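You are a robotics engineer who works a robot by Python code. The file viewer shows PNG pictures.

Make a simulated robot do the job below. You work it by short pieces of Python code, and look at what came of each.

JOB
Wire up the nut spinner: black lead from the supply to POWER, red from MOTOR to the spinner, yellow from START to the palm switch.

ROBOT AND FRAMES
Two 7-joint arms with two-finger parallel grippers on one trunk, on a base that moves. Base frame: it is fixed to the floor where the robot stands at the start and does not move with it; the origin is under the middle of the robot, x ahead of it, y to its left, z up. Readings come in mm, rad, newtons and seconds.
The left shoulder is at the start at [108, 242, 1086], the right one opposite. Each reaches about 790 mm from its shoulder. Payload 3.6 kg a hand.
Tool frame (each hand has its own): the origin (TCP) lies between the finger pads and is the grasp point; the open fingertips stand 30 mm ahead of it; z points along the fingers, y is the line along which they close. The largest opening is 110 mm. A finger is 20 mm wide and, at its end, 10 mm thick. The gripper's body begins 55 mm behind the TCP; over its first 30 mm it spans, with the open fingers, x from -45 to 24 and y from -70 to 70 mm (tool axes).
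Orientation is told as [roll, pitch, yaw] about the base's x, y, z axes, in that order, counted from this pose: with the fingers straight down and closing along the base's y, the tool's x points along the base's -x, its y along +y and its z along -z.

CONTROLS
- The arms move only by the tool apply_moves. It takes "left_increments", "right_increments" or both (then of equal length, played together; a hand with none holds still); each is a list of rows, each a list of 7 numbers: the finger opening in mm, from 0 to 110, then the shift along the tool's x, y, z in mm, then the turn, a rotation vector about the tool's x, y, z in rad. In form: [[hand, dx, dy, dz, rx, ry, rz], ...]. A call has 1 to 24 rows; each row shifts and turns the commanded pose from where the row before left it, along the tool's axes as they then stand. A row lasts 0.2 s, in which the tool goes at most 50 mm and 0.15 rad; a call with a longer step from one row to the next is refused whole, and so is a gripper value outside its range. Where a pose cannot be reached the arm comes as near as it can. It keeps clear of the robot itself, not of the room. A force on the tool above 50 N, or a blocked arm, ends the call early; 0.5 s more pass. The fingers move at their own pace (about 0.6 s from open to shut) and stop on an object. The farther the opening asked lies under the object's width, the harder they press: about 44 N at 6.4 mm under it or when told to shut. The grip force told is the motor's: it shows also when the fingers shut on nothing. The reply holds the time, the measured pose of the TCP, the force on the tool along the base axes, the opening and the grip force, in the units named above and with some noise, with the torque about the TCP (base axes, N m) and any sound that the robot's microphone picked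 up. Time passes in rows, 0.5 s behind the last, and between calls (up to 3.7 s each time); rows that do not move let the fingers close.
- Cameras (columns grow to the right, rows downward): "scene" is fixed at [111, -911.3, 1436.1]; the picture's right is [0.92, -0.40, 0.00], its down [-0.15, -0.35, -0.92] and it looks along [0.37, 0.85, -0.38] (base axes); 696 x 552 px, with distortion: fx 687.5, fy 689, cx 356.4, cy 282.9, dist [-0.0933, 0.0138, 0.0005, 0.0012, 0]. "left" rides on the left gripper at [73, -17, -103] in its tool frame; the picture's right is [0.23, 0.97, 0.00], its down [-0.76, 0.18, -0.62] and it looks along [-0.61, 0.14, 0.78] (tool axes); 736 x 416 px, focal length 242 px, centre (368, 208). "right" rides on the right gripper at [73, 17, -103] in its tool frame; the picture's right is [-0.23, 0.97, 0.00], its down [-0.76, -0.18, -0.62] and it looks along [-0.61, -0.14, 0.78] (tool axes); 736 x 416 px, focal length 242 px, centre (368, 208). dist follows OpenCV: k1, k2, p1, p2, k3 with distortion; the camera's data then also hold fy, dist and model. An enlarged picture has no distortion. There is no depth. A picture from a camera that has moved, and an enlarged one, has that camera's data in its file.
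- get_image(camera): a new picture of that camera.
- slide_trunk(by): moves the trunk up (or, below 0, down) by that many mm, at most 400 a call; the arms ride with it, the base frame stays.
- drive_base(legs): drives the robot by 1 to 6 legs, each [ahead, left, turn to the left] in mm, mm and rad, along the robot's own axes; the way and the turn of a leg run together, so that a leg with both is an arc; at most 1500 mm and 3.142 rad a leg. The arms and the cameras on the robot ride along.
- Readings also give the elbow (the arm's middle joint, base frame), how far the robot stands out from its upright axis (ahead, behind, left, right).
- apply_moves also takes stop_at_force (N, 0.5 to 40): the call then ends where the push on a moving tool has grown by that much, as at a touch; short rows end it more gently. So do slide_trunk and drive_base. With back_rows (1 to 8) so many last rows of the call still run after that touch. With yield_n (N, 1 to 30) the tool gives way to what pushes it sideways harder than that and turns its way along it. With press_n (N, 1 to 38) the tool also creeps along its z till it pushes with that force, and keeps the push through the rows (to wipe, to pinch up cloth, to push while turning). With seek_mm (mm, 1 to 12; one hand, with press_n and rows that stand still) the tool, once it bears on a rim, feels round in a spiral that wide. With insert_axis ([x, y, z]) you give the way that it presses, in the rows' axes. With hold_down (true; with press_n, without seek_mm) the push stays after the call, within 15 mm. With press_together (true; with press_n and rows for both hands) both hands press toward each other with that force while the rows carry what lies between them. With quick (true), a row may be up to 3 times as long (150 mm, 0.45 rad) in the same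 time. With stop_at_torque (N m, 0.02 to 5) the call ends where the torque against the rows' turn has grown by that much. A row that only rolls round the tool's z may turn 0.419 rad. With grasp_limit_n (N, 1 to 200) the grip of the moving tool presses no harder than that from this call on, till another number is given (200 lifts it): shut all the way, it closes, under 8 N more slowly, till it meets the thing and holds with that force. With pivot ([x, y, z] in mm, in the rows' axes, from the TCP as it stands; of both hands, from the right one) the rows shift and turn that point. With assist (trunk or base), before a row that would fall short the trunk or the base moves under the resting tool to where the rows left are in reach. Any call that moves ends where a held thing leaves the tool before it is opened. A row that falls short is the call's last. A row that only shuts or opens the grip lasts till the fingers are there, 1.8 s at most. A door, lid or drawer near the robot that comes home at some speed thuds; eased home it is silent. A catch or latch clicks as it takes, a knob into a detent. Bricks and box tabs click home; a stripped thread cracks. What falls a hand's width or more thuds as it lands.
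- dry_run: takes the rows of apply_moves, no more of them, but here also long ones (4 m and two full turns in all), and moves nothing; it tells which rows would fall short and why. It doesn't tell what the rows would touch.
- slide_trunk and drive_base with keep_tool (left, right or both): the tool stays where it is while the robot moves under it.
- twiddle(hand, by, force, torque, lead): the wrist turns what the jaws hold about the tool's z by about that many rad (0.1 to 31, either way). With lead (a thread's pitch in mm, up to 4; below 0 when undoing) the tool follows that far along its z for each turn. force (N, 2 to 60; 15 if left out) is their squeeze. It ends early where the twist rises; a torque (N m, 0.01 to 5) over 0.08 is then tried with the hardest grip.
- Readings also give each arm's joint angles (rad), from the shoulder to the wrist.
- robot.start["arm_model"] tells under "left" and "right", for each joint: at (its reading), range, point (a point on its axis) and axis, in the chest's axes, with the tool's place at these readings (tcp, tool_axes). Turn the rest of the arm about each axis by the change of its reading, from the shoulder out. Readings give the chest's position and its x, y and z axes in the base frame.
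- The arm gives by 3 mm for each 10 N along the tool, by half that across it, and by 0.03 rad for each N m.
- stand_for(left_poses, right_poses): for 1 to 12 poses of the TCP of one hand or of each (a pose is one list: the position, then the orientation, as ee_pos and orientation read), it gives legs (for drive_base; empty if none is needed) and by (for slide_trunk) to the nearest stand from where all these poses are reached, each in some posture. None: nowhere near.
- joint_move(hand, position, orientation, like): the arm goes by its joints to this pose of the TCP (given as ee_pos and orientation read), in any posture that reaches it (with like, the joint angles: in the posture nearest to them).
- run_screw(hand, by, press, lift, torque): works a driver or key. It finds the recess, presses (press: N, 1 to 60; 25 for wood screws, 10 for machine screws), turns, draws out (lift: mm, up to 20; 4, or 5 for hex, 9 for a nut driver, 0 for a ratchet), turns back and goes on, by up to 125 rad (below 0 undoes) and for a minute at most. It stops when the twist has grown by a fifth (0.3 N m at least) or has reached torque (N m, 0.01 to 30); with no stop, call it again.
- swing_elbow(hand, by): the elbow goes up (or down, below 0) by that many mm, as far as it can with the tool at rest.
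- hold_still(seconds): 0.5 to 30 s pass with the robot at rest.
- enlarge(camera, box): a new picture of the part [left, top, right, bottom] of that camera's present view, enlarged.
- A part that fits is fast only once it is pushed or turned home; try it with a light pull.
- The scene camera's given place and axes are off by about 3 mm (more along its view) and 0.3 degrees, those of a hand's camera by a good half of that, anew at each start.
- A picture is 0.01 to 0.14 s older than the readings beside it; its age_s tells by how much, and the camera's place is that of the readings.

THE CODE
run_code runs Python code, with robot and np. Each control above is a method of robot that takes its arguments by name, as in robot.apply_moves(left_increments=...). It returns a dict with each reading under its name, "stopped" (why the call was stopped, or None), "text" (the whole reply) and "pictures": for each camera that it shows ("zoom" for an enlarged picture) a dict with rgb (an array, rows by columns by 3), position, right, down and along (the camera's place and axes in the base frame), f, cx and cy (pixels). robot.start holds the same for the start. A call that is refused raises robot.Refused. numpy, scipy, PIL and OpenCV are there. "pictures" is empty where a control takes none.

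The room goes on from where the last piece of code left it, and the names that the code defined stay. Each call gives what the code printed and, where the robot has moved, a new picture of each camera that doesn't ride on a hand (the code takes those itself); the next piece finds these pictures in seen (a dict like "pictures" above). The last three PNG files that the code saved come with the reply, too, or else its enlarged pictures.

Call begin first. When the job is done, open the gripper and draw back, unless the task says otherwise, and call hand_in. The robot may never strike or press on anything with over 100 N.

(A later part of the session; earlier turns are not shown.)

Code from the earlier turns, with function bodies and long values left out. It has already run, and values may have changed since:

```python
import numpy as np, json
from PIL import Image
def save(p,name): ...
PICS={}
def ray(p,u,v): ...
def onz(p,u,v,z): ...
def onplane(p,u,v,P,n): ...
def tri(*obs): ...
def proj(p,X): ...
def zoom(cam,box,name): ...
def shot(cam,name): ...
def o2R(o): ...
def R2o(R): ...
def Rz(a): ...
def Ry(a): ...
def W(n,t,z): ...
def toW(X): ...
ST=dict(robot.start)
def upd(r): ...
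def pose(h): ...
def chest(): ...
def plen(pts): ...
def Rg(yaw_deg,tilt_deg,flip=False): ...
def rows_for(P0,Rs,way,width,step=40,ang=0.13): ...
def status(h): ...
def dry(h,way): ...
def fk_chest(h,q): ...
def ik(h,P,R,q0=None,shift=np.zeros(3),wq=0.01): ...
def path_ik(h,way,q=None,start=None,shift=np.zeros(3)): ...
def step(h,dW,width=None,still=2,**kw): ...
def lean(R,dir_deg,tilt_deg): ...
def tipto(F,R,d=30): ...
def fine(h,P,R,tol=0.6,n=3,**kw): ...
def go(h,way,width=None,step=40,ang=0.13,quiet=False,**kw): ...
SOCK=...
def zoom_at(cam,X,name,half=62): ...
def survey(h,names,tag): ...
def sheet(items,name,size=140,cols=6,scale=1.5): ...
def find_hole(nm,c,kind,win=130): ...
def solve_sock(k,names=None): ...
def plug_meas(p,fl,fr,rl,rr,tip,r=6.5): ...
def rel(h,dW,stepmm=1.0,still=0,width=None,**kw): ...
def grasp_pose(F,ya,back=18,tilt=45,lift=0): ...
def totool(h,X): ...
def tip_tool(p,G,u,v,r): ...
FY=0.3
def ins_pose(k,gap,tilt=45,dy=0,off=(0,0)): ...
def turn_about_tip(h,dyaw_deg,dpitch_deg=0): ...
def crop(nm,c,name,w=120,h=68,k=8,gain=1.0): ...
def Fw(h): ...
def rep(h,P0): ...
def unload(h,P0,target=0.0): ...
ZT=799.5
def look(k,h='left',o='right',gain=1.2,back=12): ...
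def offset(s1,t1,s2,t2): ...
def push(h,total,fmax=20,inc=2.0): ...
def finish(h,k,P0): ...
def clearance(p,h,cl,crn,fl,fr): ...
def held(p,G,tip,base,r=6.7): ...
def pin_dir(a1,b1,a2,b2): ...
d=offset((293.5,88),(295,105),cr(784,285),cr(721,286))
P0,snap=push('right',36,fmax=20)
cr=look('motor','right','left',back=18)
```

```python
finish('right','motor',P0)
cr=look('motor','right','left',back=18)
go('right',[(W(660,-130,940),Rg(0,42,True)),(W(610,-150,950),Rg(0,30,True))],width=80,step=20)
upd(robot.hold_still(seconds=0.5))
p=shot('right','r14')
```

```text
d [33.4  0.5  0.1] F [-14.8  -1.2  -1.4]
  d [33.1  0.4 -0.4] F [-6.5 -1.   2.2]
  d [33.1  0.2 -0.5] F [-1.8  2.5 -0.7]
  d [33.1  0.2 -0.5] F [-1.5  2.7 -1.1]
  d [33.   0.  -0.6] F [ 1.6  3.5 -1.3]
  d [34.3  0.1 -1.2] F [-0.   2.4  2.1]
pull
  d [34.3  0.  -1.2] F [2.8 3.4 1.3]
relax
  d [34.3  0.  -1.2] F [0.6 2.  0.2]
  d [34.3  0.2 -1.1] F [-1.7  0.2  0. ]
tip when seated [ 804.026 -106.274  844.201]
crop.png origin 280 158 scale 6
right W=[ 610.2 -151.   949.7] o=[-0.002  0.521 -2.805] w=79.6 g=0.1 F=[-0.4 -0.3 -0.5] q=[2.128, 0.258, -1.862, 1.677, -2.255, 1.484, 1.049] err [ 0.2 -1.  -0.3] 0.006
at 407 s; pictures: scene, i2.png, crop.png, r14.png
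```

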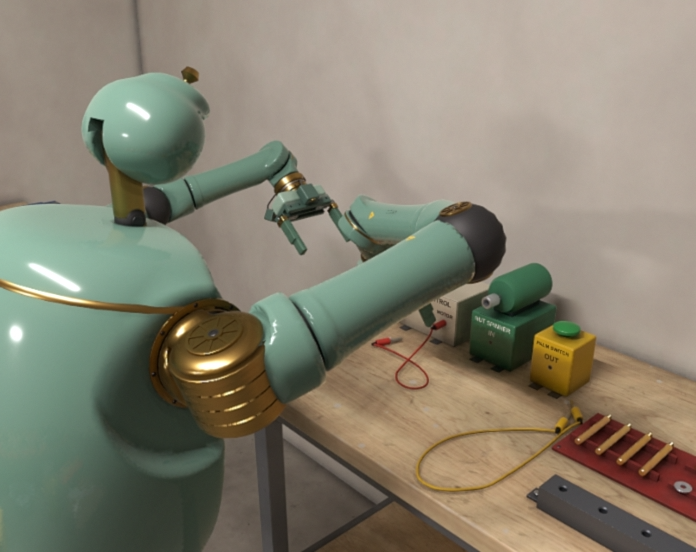

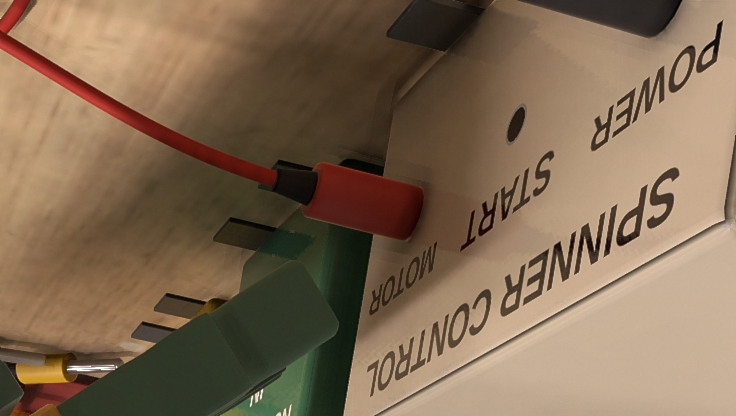

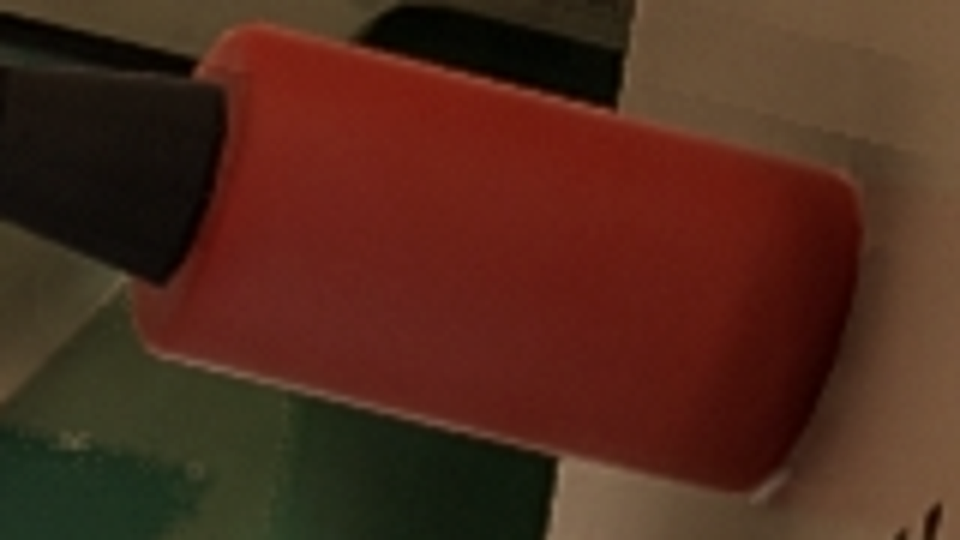

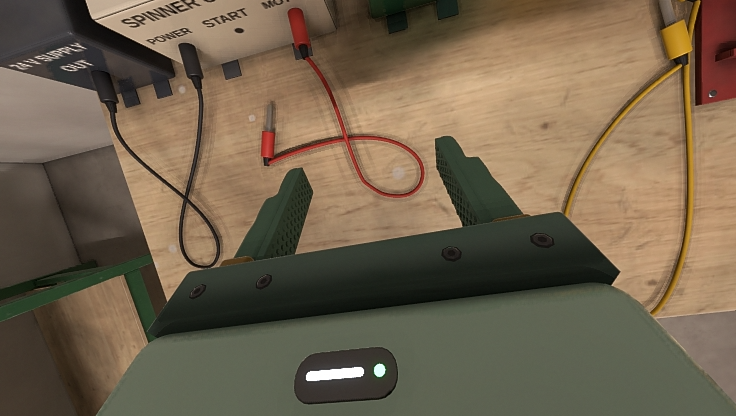

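```python
p=zoom('right',[230,85,440,204],'g1')
q=PICS['r14']; ra=toW(onz(q,272,101,806.5)); rb=toW(onz(q,266,165,806.5)); ya=np.degrees(np.arctan2(*(ra-rb)[1::-1])); print(ra,rb,ya)
print('cord',[toW(onz(q,u,v,801.5)).round() for u,v in [(285,156),(320,143),(348,138),(400,143),(422,175),(400,196),(365,183)]])
F=ra-30*(ra-rb)/np.linalg.norm(ra-rb)
P,R=grasp_pose(F,ya,back=19,lift=40)
way=[(P+[0,0,30],R),(P,R),(P-[0,0,40],R)]
path_ik('right',way+[(P+[0,0,40],R),(W(690,-220,870),Rg(0,45,True)),(W(742,-220,866),Rg(0,45,True))]); dry('right',way)
```

```text
[721.662 -47.091 806.5  ] [655.732 -21.793 806.5  ] -20.992325174336948
cord [array([662., -45., 802.]), array([667., -89., 802.]), array([ 666., -122.,  802.]), array([ 649., -177.,  802.]), array([ 610., -194.,  802.]), array([ 592., -167.,  802.]), array([ 614., -131.,  802.])]
   [663. -24. 898.] [ 1.89 -0.37 -1.95  0.88 -2.55  1.64  1.25] 1.3
   [663. -24. 868.] [ 1.82 -0.39 -1.96  0.84 -2.59  1.61  1.28] 1.4
   [663. -24. 828.] [ 1.71 -0.4  -1.96  0.77 -2.67  1.57  1.3 ] 2.6
   [663. -24. 908.] [ 1.91 -0.37 -1.93  0.88 -2.55  1.66  1.24] 1.2
   [ 690. -220.  870.] [ 2.05  0.31 -2.17  1.59 -2.55  1.07  1.4 ] 0.3
   [ 742. -220.  866.] [ 1.96  0.25 -2.11  1.31 -2.44  0.97  1.22] 0.1
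every row is in reach
at 407 s; pictures: scene, g1.png
```

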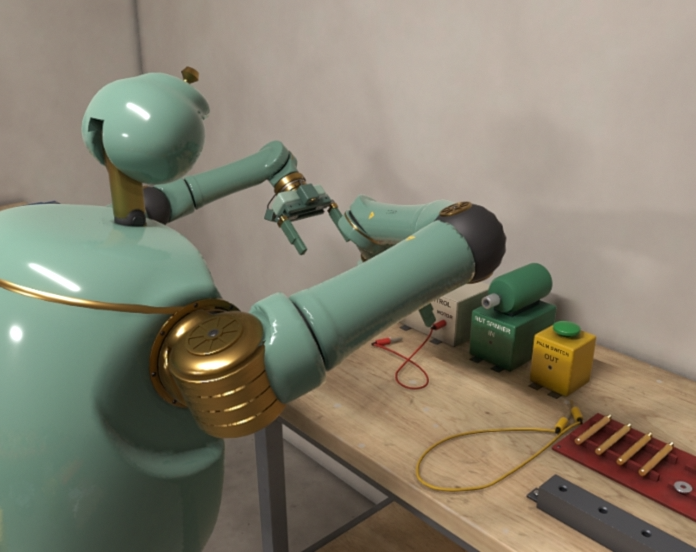

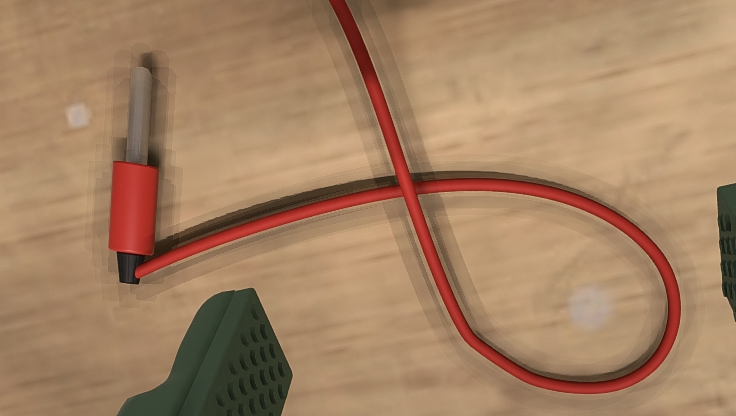

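```python
r=upd(robot.drive_base(legs=[[0,70,0]])); print(r['stopped'],ST['robot x, y, heading']); print(status('left'));print(status('right'))
go('left',[(W(650,130,1000),Rg(-90,50))])
go('right',way[:2],width=34,step=20,grasp_limit_n=200)
upd(robot.hold_still(seconds=0.5))
p=zoom('right',[270,110,470,223],'g1')
```

```text
None [36.2, -44.2, 0.321]
left W=[650.3 196.5 998.7] o=[ 0.005 -0.873 -1.247] w=109.8 g=0.1 F=[ 0.4 -0.9 -0.7] q=[1.667, 0.785, -1.143, 1.084, 2.745, -1.852, -0.649]
right W=[611.9 -83.6 948.7] o=[ 0.     0.521 -2.809] w=79.6 g=0.0 F=[-0.2  0.6 -0.8] q=[2.128, 0.257, -1.862, 1.674, -2.253, 1.484, 1.047]
left W=[ 649.4  132.3 1000. ] o=[ 0.002 -0.873 -1.245] w=109.8 g=0.1 F=[ 0.6 -0.3  0. ] q=[1.653, 0.714, -1.138, 1.199, 2.627, -1.702, -0.579] err [-0.6  2.3  0. ] 0.005
right W=[661.7 -24.2 867.2] o=[-0.005  0.785  3.106] w=33.7 g=0.0 F=[ 0.8  0.2 -0.9] q=[1.932, -0.154, -2.046, 1.213, -2.555, 1.58, 1.445] err [-1.1  0.3 -0.6] 0.004
at 411 s; pictures: scene, g1.png
```

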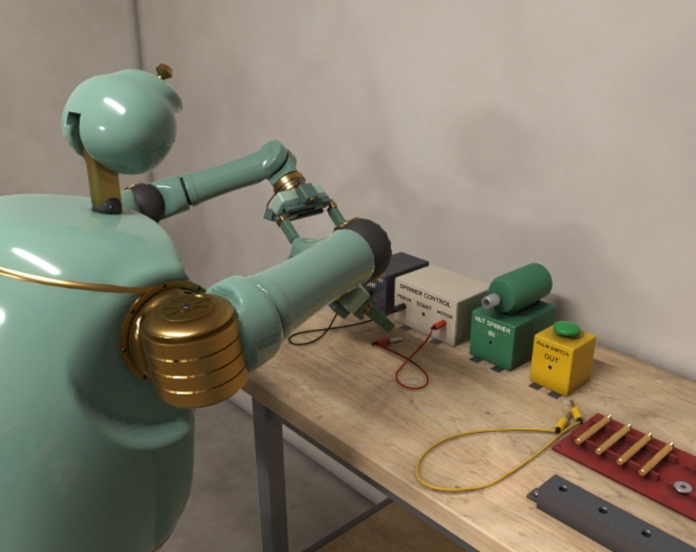

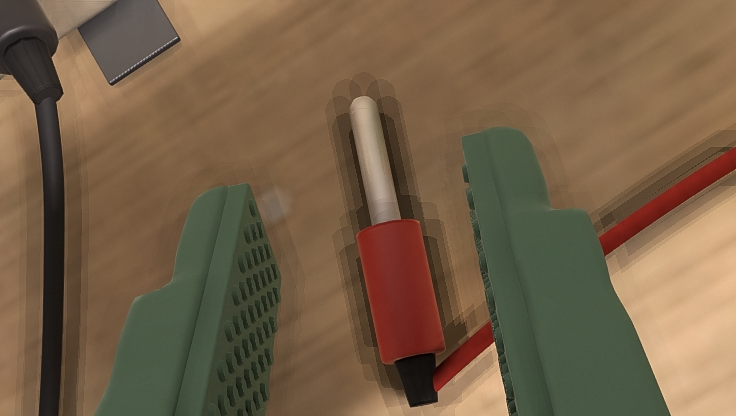

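```python
p=PICS['g1']
F,ya=plug_meas(p,(357,231),(419,219),(383,364),(445,351),(362,96),r=7)
a=np.radians(ya); ax=np.array([np.cos(a),np.sin(a),0]); lt=np.array([-np.sin(a),np.cos(a),0])
for u,v in [(440,378),(490,335),(604,243)]:
    c=toW(onz(p,u,v,ZT+5))-F; print('cord back,left',round(-c@ax,1),round(c@lt,1))
P,R=grasp_pose(F,ya,back=18.5,lift=18)
go('right',[(P,R)],width=21,step=8); fine('right',P,R,tol=1.0)
rel('right',[0,0,-22],stop_at_force=2.5); print(status('right'))
p=zoom('right',[290,80,450,190],'g2')
```

```text
front [690.8 -35.8 806.5] rear [663.6 -26.1 806.5] tip [718.4 -45.5 806.5] dia 13.4 13.2 len 28.9 pin 29.3 yaw -19.6 -19.5
cord back,left 34.0 -4.3
cord back,left 27.3 -16.3
cord back,left 13.4 -42.9
right W=[661.8 -26.2 846.4] o=[0.001 0.786 3.131] w=20.9 g=0.0 F=[-0.1 -0.5  0.8] q=[1.895, -0.15, -2.061, 1.216, -2.583, 1.548, 1.468] err [ 1.8 -1.4  0.6] 0.004
right W=[659.7 -24.1 845. ] o=[0.007 0.79  3.134] w=20.9 g=0.1 F=[-0.4  0.8  0. ] q=[1.892, -0.157, -2.068, 1.215, -2.588, 1.553, 1.473] err [-0.4  0.8 -0.8]
["stopped in row 20 (right hand): the force on the tool changed by as much as was asked; the commanded pose now lies on the row's line, as far along as the tool got"]
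right W=[660.3 -24.9 830.3] o=[0.005 0.791 3.133] w=20.9 g=0.1 F=[-0.6 -0.4  1.2] q=[1.854, -0.166, -2.08, 1.187, -2.608, 1.532, 1.489]
at 418 s; pictures: scene, g2.png
```

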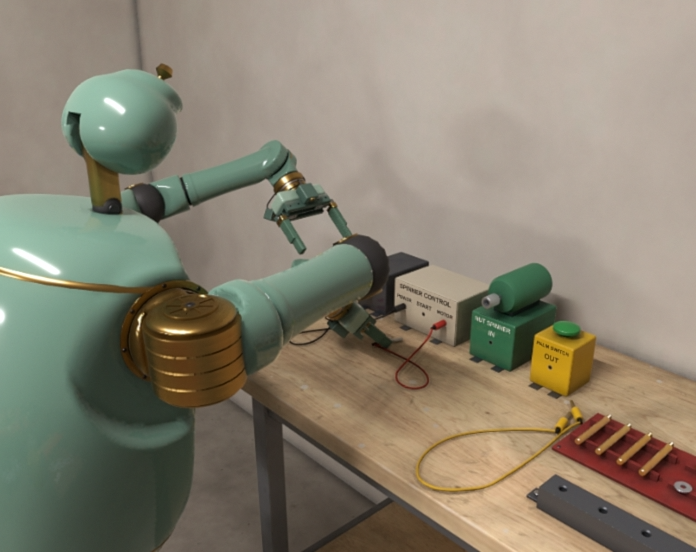

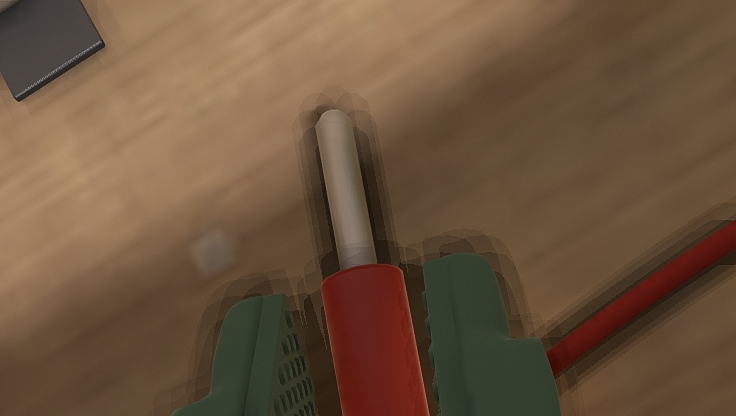

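```python
cl=clearance(PICS['g2'],'right',(287,295),(423,263),(322,280),(403,268))
a=np.radians(ya); b=max(0,4.2-cl)
rel('right',[-b*np.cos(a),-b*np.sin(a),0.1],stepmm=3,still=1)
step('right',[0,0,0],width=16,still=1,grasp_limit_n=200)
step('right',[0,0,0],width=0,still=3,grasp_limit_n=40); print(status('right'))
upd(robot.hold_still(seconds=0.5))
p=zoom('right',[290,80,450,190],'g3'); G3=pose('right')
rel('right',[-15,0,42],stepmm=4,still=2); print(status('right'))
p=zoom('right',[290,80,450,190],'g4')
go('right',[(W(610,-80,900),Rg(-15,45,True)),(W(590,-170,910),Rg(-5,45,True))],step=8,ang=0.05)
p=zoom('scene',[340,270,540,420],'s3')
```

```text
corner [ 7.916 -0.448 30.   ] front [ 5.211  0.222 36.987] clear 3.0
right W=[658.8 -24.7 829. ] o=[0.007 0.79  3.137] w=12.7 g=44.1 F=[-0.2 -0.   0.7] q=[1.857, -0.166, -2.08, 1.196, -2.608, 1.536, 1.491]
right W=[645.4 -24.  870.7] o=[0.007 0.79  3.137] w=12.7 g=43.8 F=[-0.2 -0.5 -0.4] q=[1.963, -0.136, -2.047, 1.316, -2.573, 1.613, 1.478]
right W=[ 589.8 -170.3  911.4] o=[-0.007  0.781 -2.909] w=12.7 g=43.7 F=[-0.1  0.   0.5] q=[2.161, 0.461, -2.1, 2.058, -2.719, 1.477, 1.487] err [-0.2 -0.3  1.4] 0.01
at 429 s; pictures: scene, g3.png, g4.png, s3.png
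```

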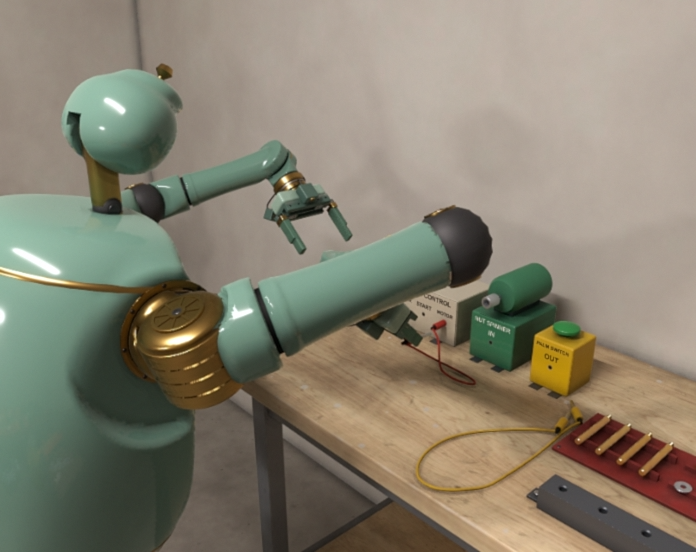

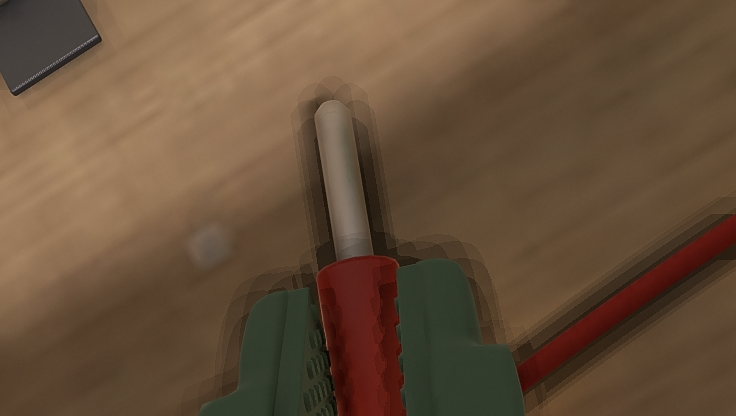

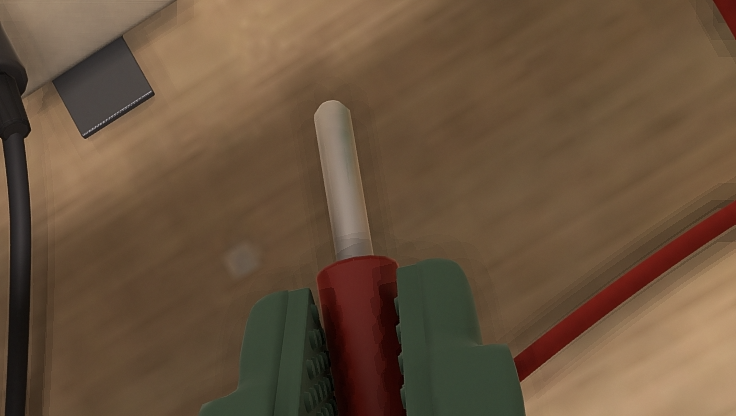

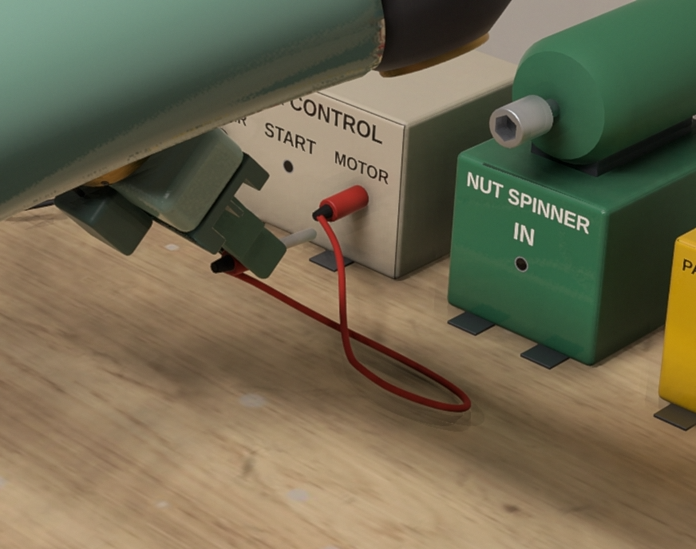

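```python
TIP,AX=held(PICS['g3'],G3,(331,100),(354,260))
SOCK['spin']=W(774.5,-221.5,843.5)
def ins_pose(k,gap,tilt=46.2,dy=0.3):
    R=Rg(FY+dy,tilt,True); return SOCK[k]+W(-gap,0,0)-R@TIP,R
P,R=ins_pose('spin',70)
go('right',[(P+[0,0,15],R)],step=8,ang=0.05)
go('left',[(W(640,30,990),Rg(-90,50))])
P,R=ins_pose('spin',12)
go('right',[(P,R)],step=6); fine('right',P,R,tol=0.8)
cr=look('spin','right','left',back=18,gain=1.5)
p=zoom_at('left',W(735,-220,910),'wide',half=130)
```

```text
tip [28.367  2.281 60.756] axis [0.704 0.024 0.71 ] yaw in hand 1.4
right W=[ 641.2 -220.   877.8] o=[-0.001  0.81  -2.796] w=12.7 g=43.9 F=[ 0.5  0.2 -0.4] q=[2.044, 0.604, -2.138, 1.908, -2.784, 1.176, 1.384] err [ 0.2 -0.1 -2.3] 0.005
left W=[642.   28.9 990.4] o=[ 0.001 -0.873 -1.245] w=109.8 g=0.1 F=[-0.   0.9  0.3] q=[1.616, 0.559, -1.154, 1.293, 2.431, -1.496, -0.487] err [ 2.  -1.1  0.4] 0.005
right W=[ 698.5 -220.3  864.6] o=[ 0.001  0.807 -2.795] w=12.7 g=43.8 F=[ 0.4  0.2 -0.8] q=[1.957, 0.527, -2.086, 1.634, -2.667, 1.03, 1.279] err [-0.5 -0.4 -0.5] 0.004
right W=[ 698.5 -220.3  864.6] o=[ 0.001  0.807 -2.795] w=12.7 g=43.8 F=[ 0.4  0.2 -0.8] q=[1.957, 0.527, -2.086, 1.634, -2.667, 1.03, 1.279] err [-0.5 -0.4 -0.5]
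crop.png origin 282 160 scale 6
at 435 s; pictures: scene, i2.png, crop.png, wide.png
```

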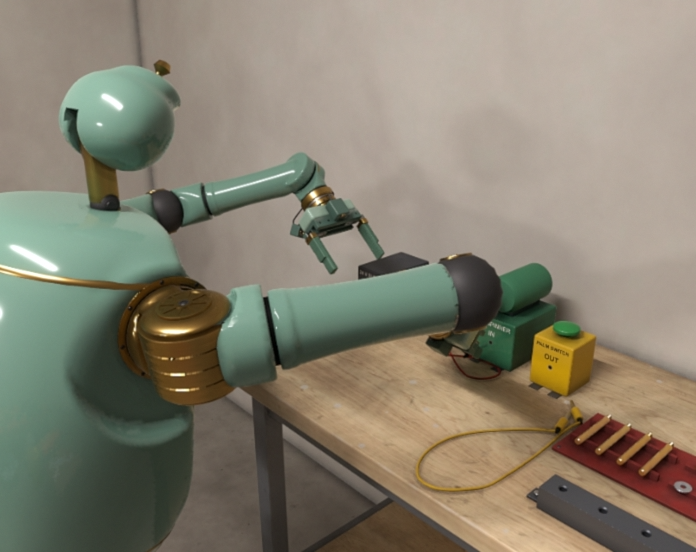

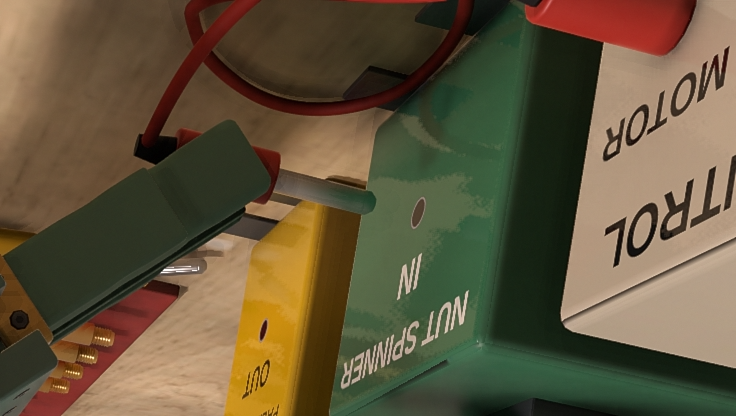

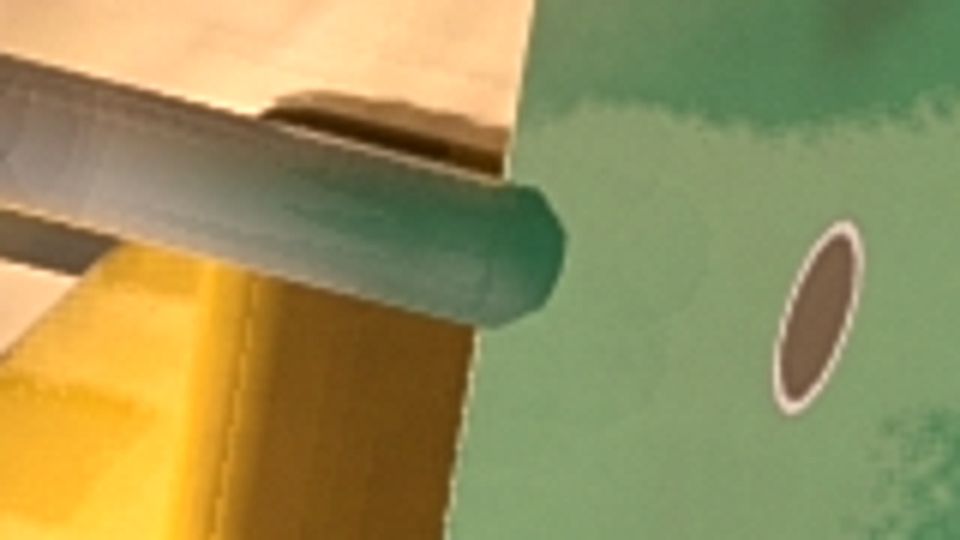

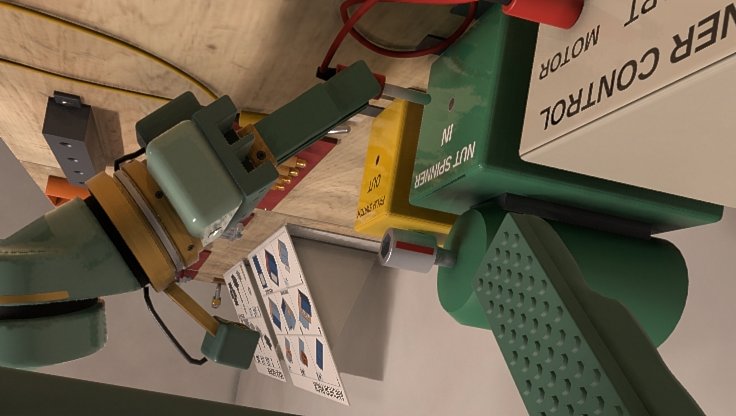

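View /workdir/runs/start0/i1.png

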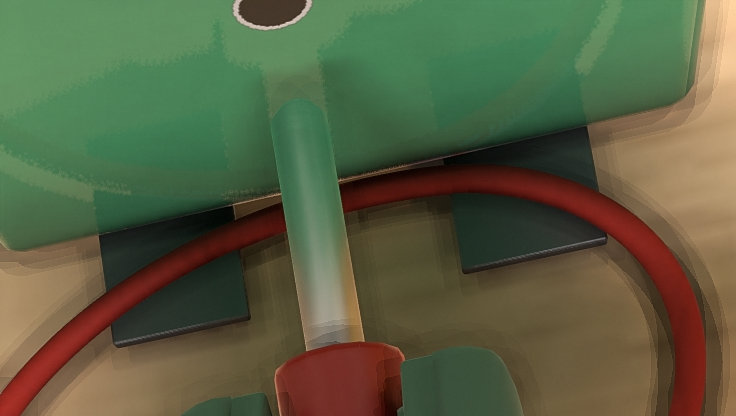

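```python
d=offset((272.5,6),(294,99),cr(818,318),cr(564,273))
v=pin_dir((298.5,125),(333,340),cr(470,250),cr(100,158))
rel('right',[d[0]-3.5,d[1],d[2]],stepmm=2,still=2)
cr=look('spin','right','left',back=18,gain=1.5)
```

```text
sock [ 772.4 -219.1  843.1] [0.54, 0.54] tip [ 760.6 -220.   843.5] [0.74, 0.74] diff [11.8   0.89 -0.36]
pin yaw,pitch 0.4 0.9
crop.png origin 281 161 scale 6
at 437 s; pictures: scene, i1.png, i2.png, crop.png
```

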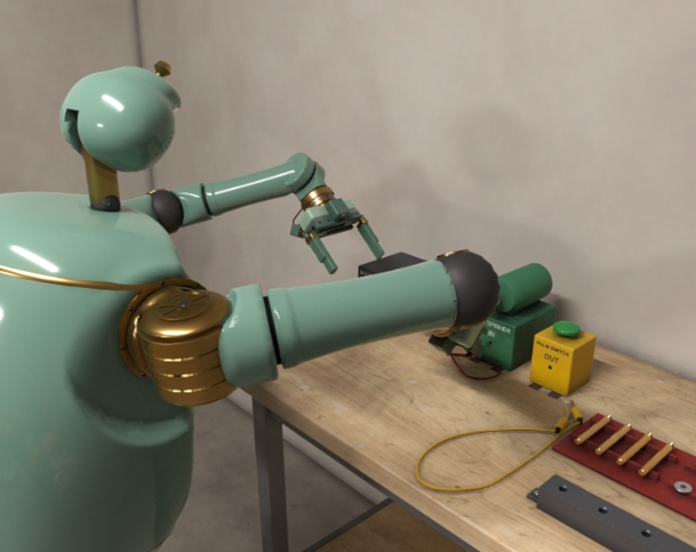

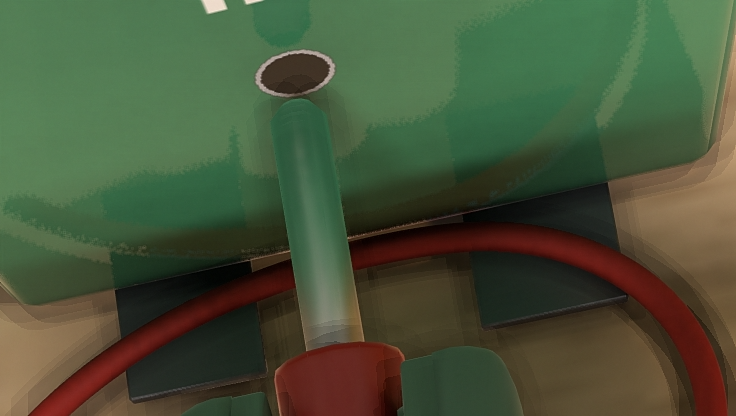

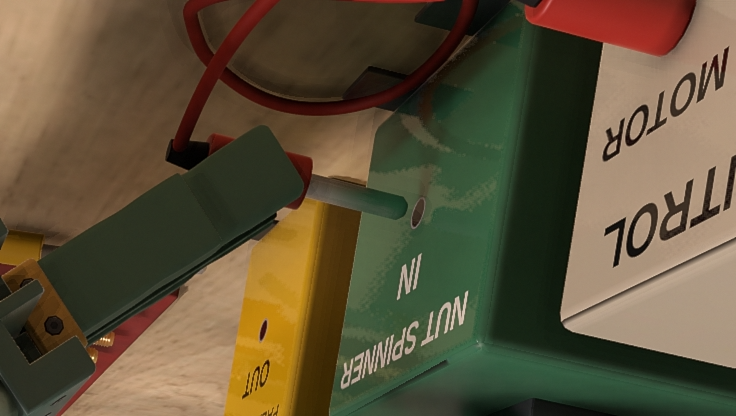

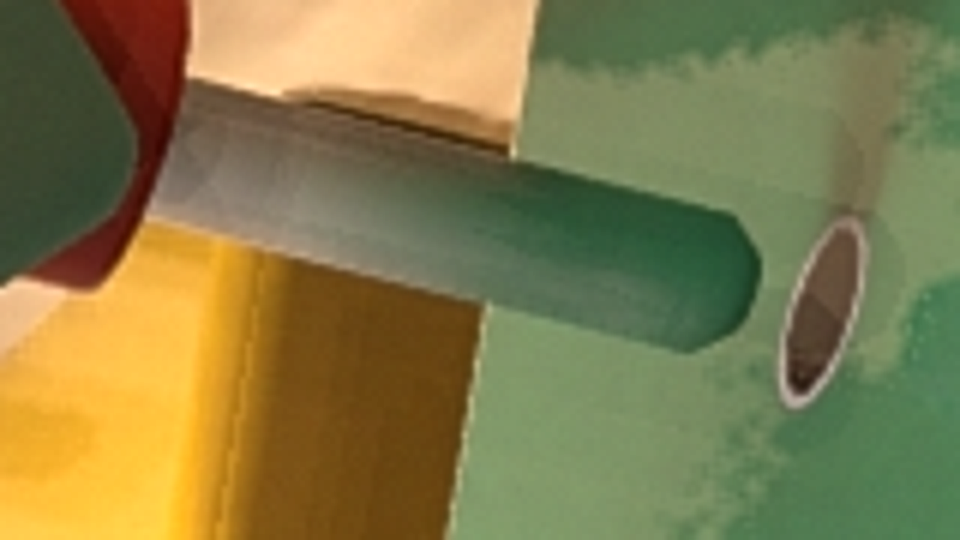

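```python
d=offset((295,73.5),(294,99),cr(824,312),cr(759,297))
rel('right',[0.5,d[1]*0.8,d[2]*0.8],stepmm=2,still=1)
P0,snap=push('right',36,fmax=20)
cr=look('spin','right','left',back=18,gain=1.5)
p=zoom_at('left',W(735,-220,890),'wide',half=130)
```

```text
sock [ 773.  -220.6  842.3] [0.5, 0.5] tip [ 769.8 -220.2  842.5] [0.66, 0.66] diff [ 3.24 -0.47 -0.28]
  d [ 2.7  0.1 -1.2] F [-1.2  0.9  0. ]
  d [ 2.8 -0.3 -1.4] F [ 0.3  0.1 -0.3]
  d [ 4.9 -0.5 -1.9] F [-0.5  0.2  0.4]
  d [ 7.5 -0.5 -2. ] F [ 0.2 -0.8 -0.1]
  d [ 9.3 -1.9 -1.6] F [ 0.1  0.8 -0.4]
  d [12.3 -1.3 -0.3] F [-1.3 -1.7 -1.7]
  d [13.9 -0.8 -1.1] F [-2.1 -0.1  1.7]
  d [14.8 -1.4 -0.8] F [-2.5 -1.1 -0.1]
  d [15.6 -1.7 -0.8] F [-4.2  0.1 -0.6]
  d [17.5 -0.5 -1. ] F [-3.4  0.  -0.4]
  d [20.6 -0.5 -0.7] F [-3.4 -1.2 -0.4]
  d [21.5 -1.8 -0.1] F [-5.2  0.4  0.1]
  d [21.5 -0.9 -1.2] F [-7.5 -0.6  0.2]
  d [23.2 -1.  -0.9] F [-10.7  -1.1   1.7]
  d [27.1 -1.3 -0.2] F [-8.7 -1.9 -0.2]
  d [28.5 -0.7 -0.6] F [-8.9 -2.1  0.4]
  d [30.8 -1.  -1. ] F [-8.9 -2.2 -0.1]
['heard: snap']
  d [31.5 -0.9 -0.2] F [-8.5 -0.7 -0.5]
  d [34.2 -0.9 -0.3] F [-9.7  0.1  1. ]
  d [34.3 -0.8 -0.1] F [-15.1  -0.8   0.8]
  d [34.4 -0.9  0. ] F [-18.4  -1.3   0.3]
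crop.png origin 288 159 scale 6
at 463 s; pictures: scene, i2.png, crop.png, wide.png
```

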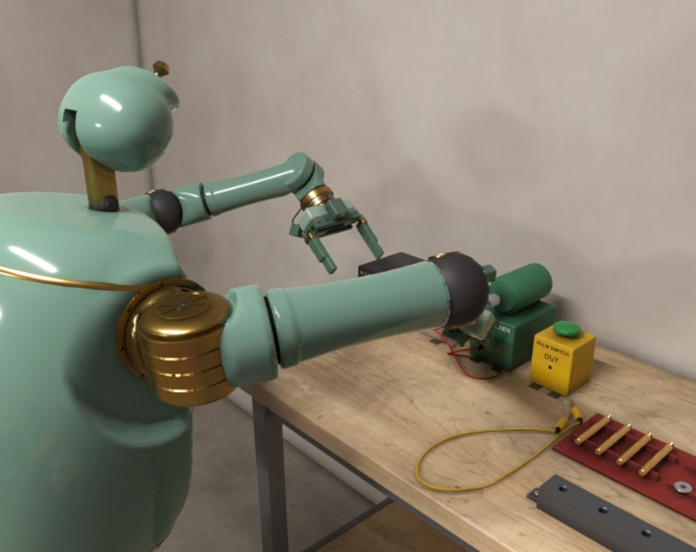

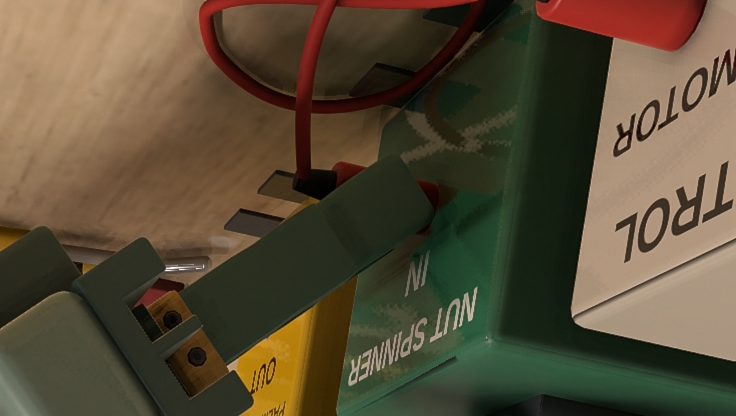

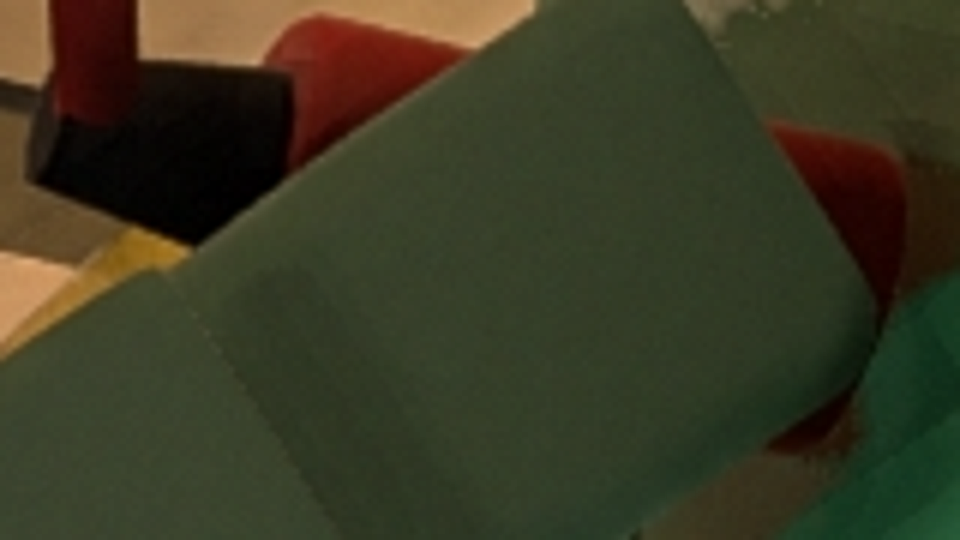

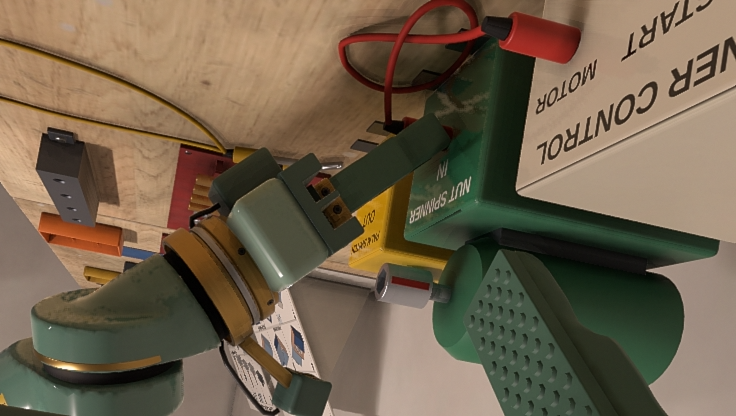

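```python
finish('right','spin',P0)
cr=look('spin','right','left',back=18,gain=1.5)
go('right',[(W(650,-230,930),Rg(0,42,True)),(W(600,-330,960),Rg(0,30,True)),(W(620,-410,930),Rg(0,25,True))],width=90,step=20)
upd(robot.hold_still(seconds=0.5))
p=shot('right','r14')
p=zoom_at('right',W(665,-430,806),'g1',half=130)
Image.open('i2.png').save('i2.png')
```

```text
d [34.3 -0.8 -0.3] F [-8.  -0.5  0.3]
  d [34.2 -0.9 -0.4] F [-4.1 -0.7  0.2]
  d [34.1 -1.  -0.5] F [-2.3  0.4  0.3]
  d [34.1 -1.  -0.5] F [-2.5  0.2 -0.8]
  d [34.1 -0.9 -0.6] F [ 0.3 -2.2 -0.1]
pull
  d [34.  -0.8 -0.7] F [ 3.7 -1.7 -0.7]
relax
  d [34.  -0.8 -0.6] F [ 1.2 -1.9  0.2]
  d [34.  -0.9 -0.6] F [-2.7  0.2 -1.9]
  d [34.  -0.9 -0.5] F [-2.4  0.5 -1.8]
tip when seated [ 804.925 -220.615  843.875]
crop.png origin 273 162 scale 6
right W=[ 620.9 -410.1  930.5] o=[-0.002  0.443 -2.808] w=89.6 g=0.0 F=[-0.6 -0.8  0. ] q=[2.293, 1.035, -2.149, 1.751, -1.986, 1.199, 0.393] err [ 0.9 -0.1  0.5] 0.007
at 480 s; pictures: scene, r14.png, g1.png, i2.png
```

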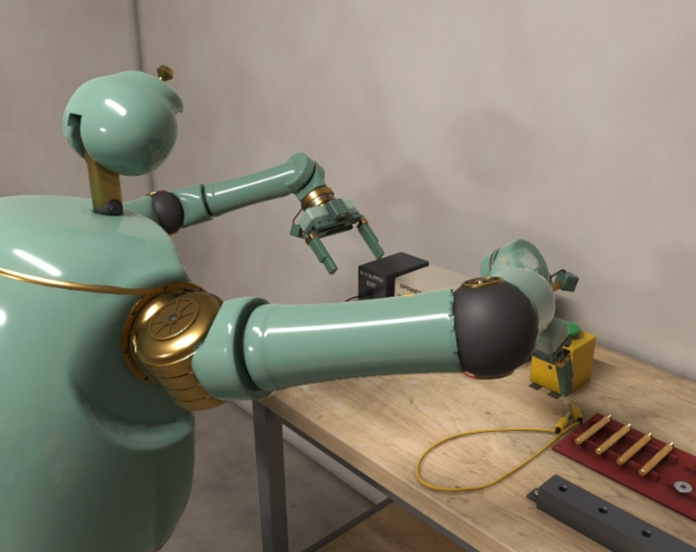

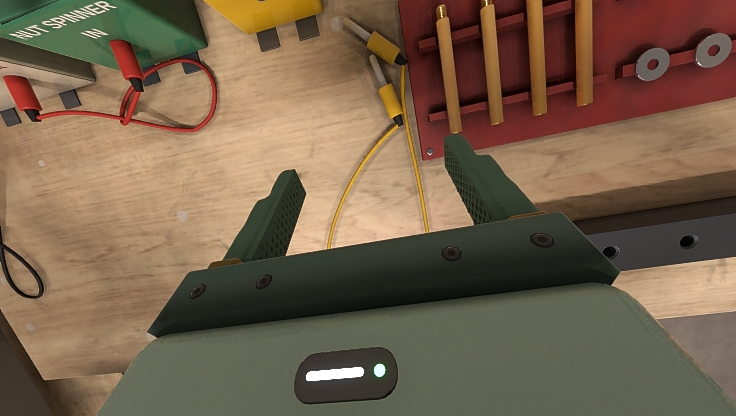

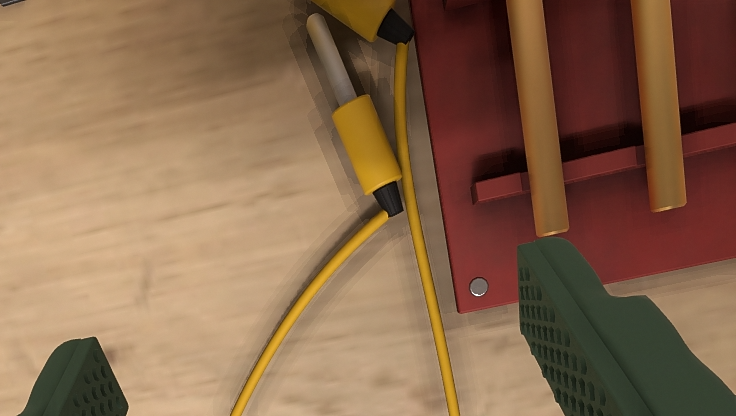

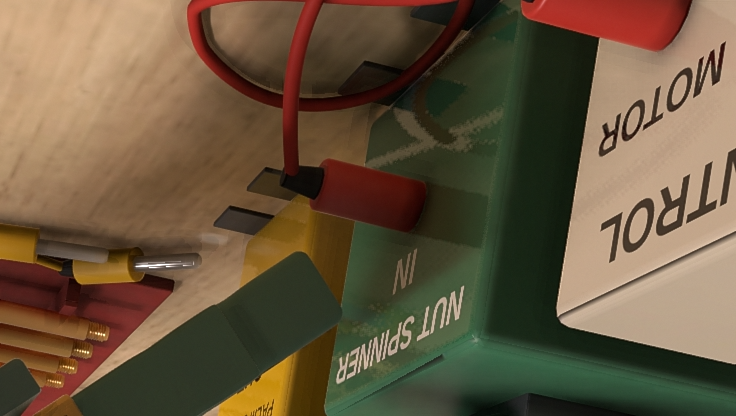

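```python
p=PICS['g1']
pts=np.array([toW(onz(p,u,v,802)) for u,v in [(385,214),(350,247),(318,282),(290,320),(262,362),(440,340),(452,400)]]); print(pts.round(1))
A=pts[2]; d=pts[1]-pts[3]; ya=np.degrees(np.arctan2(d[1],d[0])); print(ya)
Rr=Rg(ya,0,True)
way=[(W(A[0],A[1],900),Rr),(W(A[0],A[1],845),Rr)]
dry('right',way)
go('right',way[:1],width=16,step=20,grasp_limit_n=200)
go('right',way[1:],step=15); fine('right',W(A[0],A[1],842),Rr,tol=1.5)
p=zoom('right',[270,80,470,193],'g2')
```

```text
[[ 663.2 -434.7  802. ]
 [ 655.  -420.7  802. ]
 [ 645.5 -407.3  802. ]
 [ 634.4 -394.7  802. ]
 [ 621.5 -381.2  802. ]
 [ 616.8 -446.3  802. ]
 [ 594.5 -447.1  802. ]]
-51.79077713122345
every row is in reach
right W=[ 645.4 -408.5  898.5] o=[ 0.002 -0.004  2.565] w=15.6 g=0.1 F=[ 0.3  0.6 -0.1] q=[2.11, 0.712, -2.103, 1.171, -1.712, 1.62, 0.778] err [-0.1 -1.2 -1.5] 0.006
right W=[ 645.2 -409.2  845. ] o=[0.003 0.004 2.574] w=15.6 g=0.1 F=[0.6 0.2 0.5] q=[1.995, 0.709, -2.084, 1.164, -1.723, 1.504, 0.829] err [-0.4 -1.9  0. ] 0.007
right W=[ 646.8 -407.5  842.8] o=[0.003 0.001 2.565] w=15.6 g=0.1 F=[0.5 0.2 0.9] q=[1.984, 0.703, -2.08, 1.157, -1.721, 1.499, 0.84] err [ 1.3 -0.2  0.8]
at 485 s; pictures: scene, g2.png
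```

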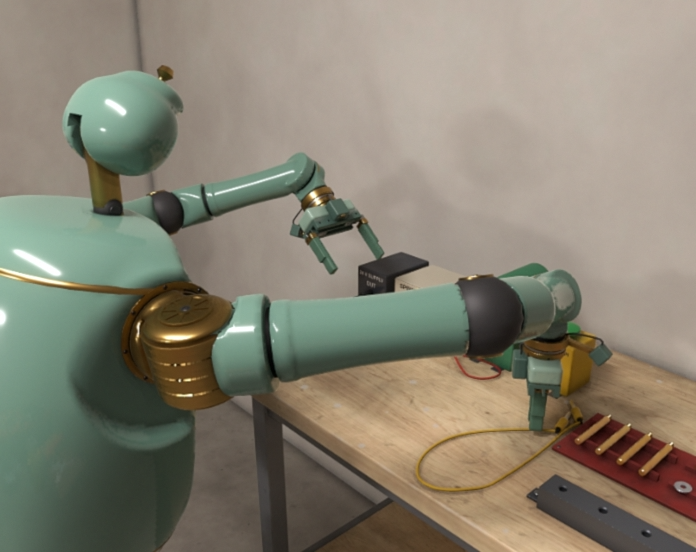

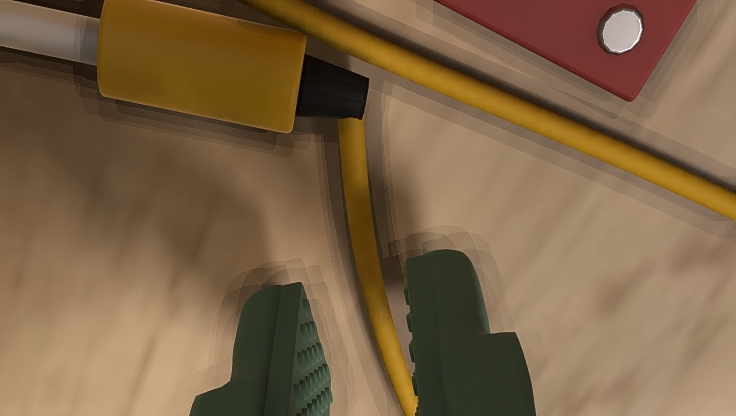

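```python
p=PICS['g2']; P,R=pose('right')
cs=[totool('right',onz(p,u,v,802)) for u,v in [(356,180),(366,260),(381,330)]]; print(np.array(cs))
y0=np.interp(0,[c[0] for c in cs][::-1],[c[1] for c in cs][::-1]); print(y0)
dW=toW(R@np.array([0,y0-0.5,0])); rel('right',dW,stepmm=3,still=1)
rel('right',[0,0,-18],stop_at_force=2.5); print(status('right'))
step('right',[0,0,0.5])
step('right',[0,0,0],width=0,still=4,grasp_limit_n=15); print(status('right'))
if 1.5<ST['right_width']<5:
    go('right',[(W(648,-385,838),Rg(-55,0,True)),(W(650,-300,838),Rg(-40,0,True)),(W(610,-280,836),Rg(-10,0,True)),(W(560,-280,833),Rg(0,0,True))],step=6,ang=0.06)
upd(robot.hold_still(seconds=0.5))
p=shot('right','r15')
```

```text
[[19.986  4.499 40.834]
 [ 5.911  2.979 40.815]
 [-8.126  2.604 40.8  ]]
2.8210181415669373
["stopped in row 15 (right hand): the force on the tool changed by as much as was asked; the commanded pose now lies on the row's line, as far along as the tool got"]
right W=[ 645.8 -408.7  830.5] o=[0.004 0.001 2.565] w=15.6 g=0.0 F=[ 0.1 -0.1 -0.3] q=[1.96, 0.703, -2.077, 1.154, -1.723, 1.477, 0.848]
right W=[ 645.7 -408.   832.4] o=[ 0.001 -0.002  2.567] w=3.2 g=16.7 F=[ 0.5  1.  -0.2] q=[1.96, 0.707, -2.075, 1.155, -1.721, 1.477, 0.845]
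right W=[ 558.  -280.5  831.8] o=[ 0.     0.001 -2.808] w=3.2 g=17.2 F=[-0.5  1.   0.3] q=[2.042, 0.705, -2.082, 1.719, -1.848, 1.403, 0.536] err [-2.  -0.5 -1.2] 0.002
at 501 s; pictures: scene, r15.png
```

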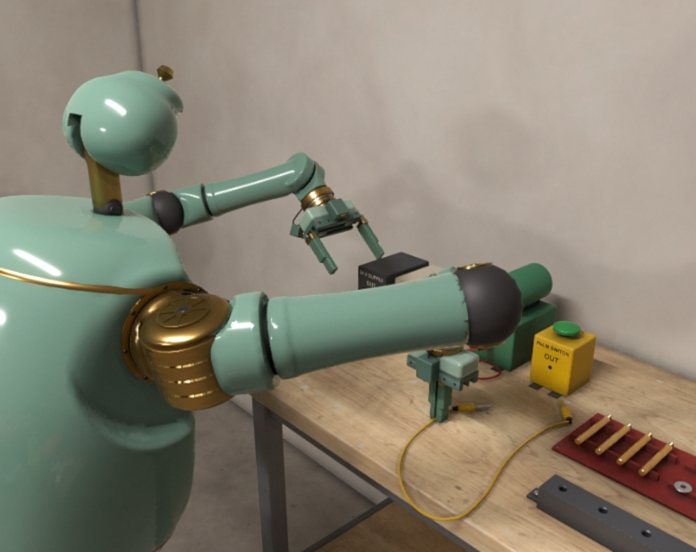

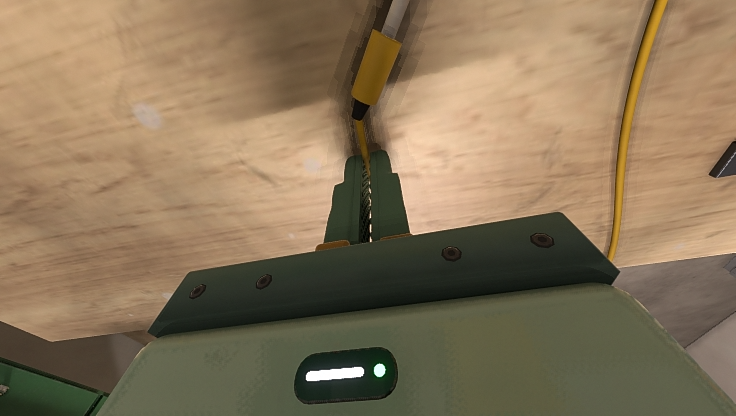

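```python
step('right',[0,0,0],width=18,still=3,grasp_limit_n=200)
rel('right',[0,0,70],stepmm=12,still=3)
q=shot('right','r15')
im=np.asarray(q['rgb']).astype(int)
p=zoom_at('right',W(610,-295,806),'g1',half=100)
```

```text
at 504 s; pictures: scene, r15.png, g1.png
```

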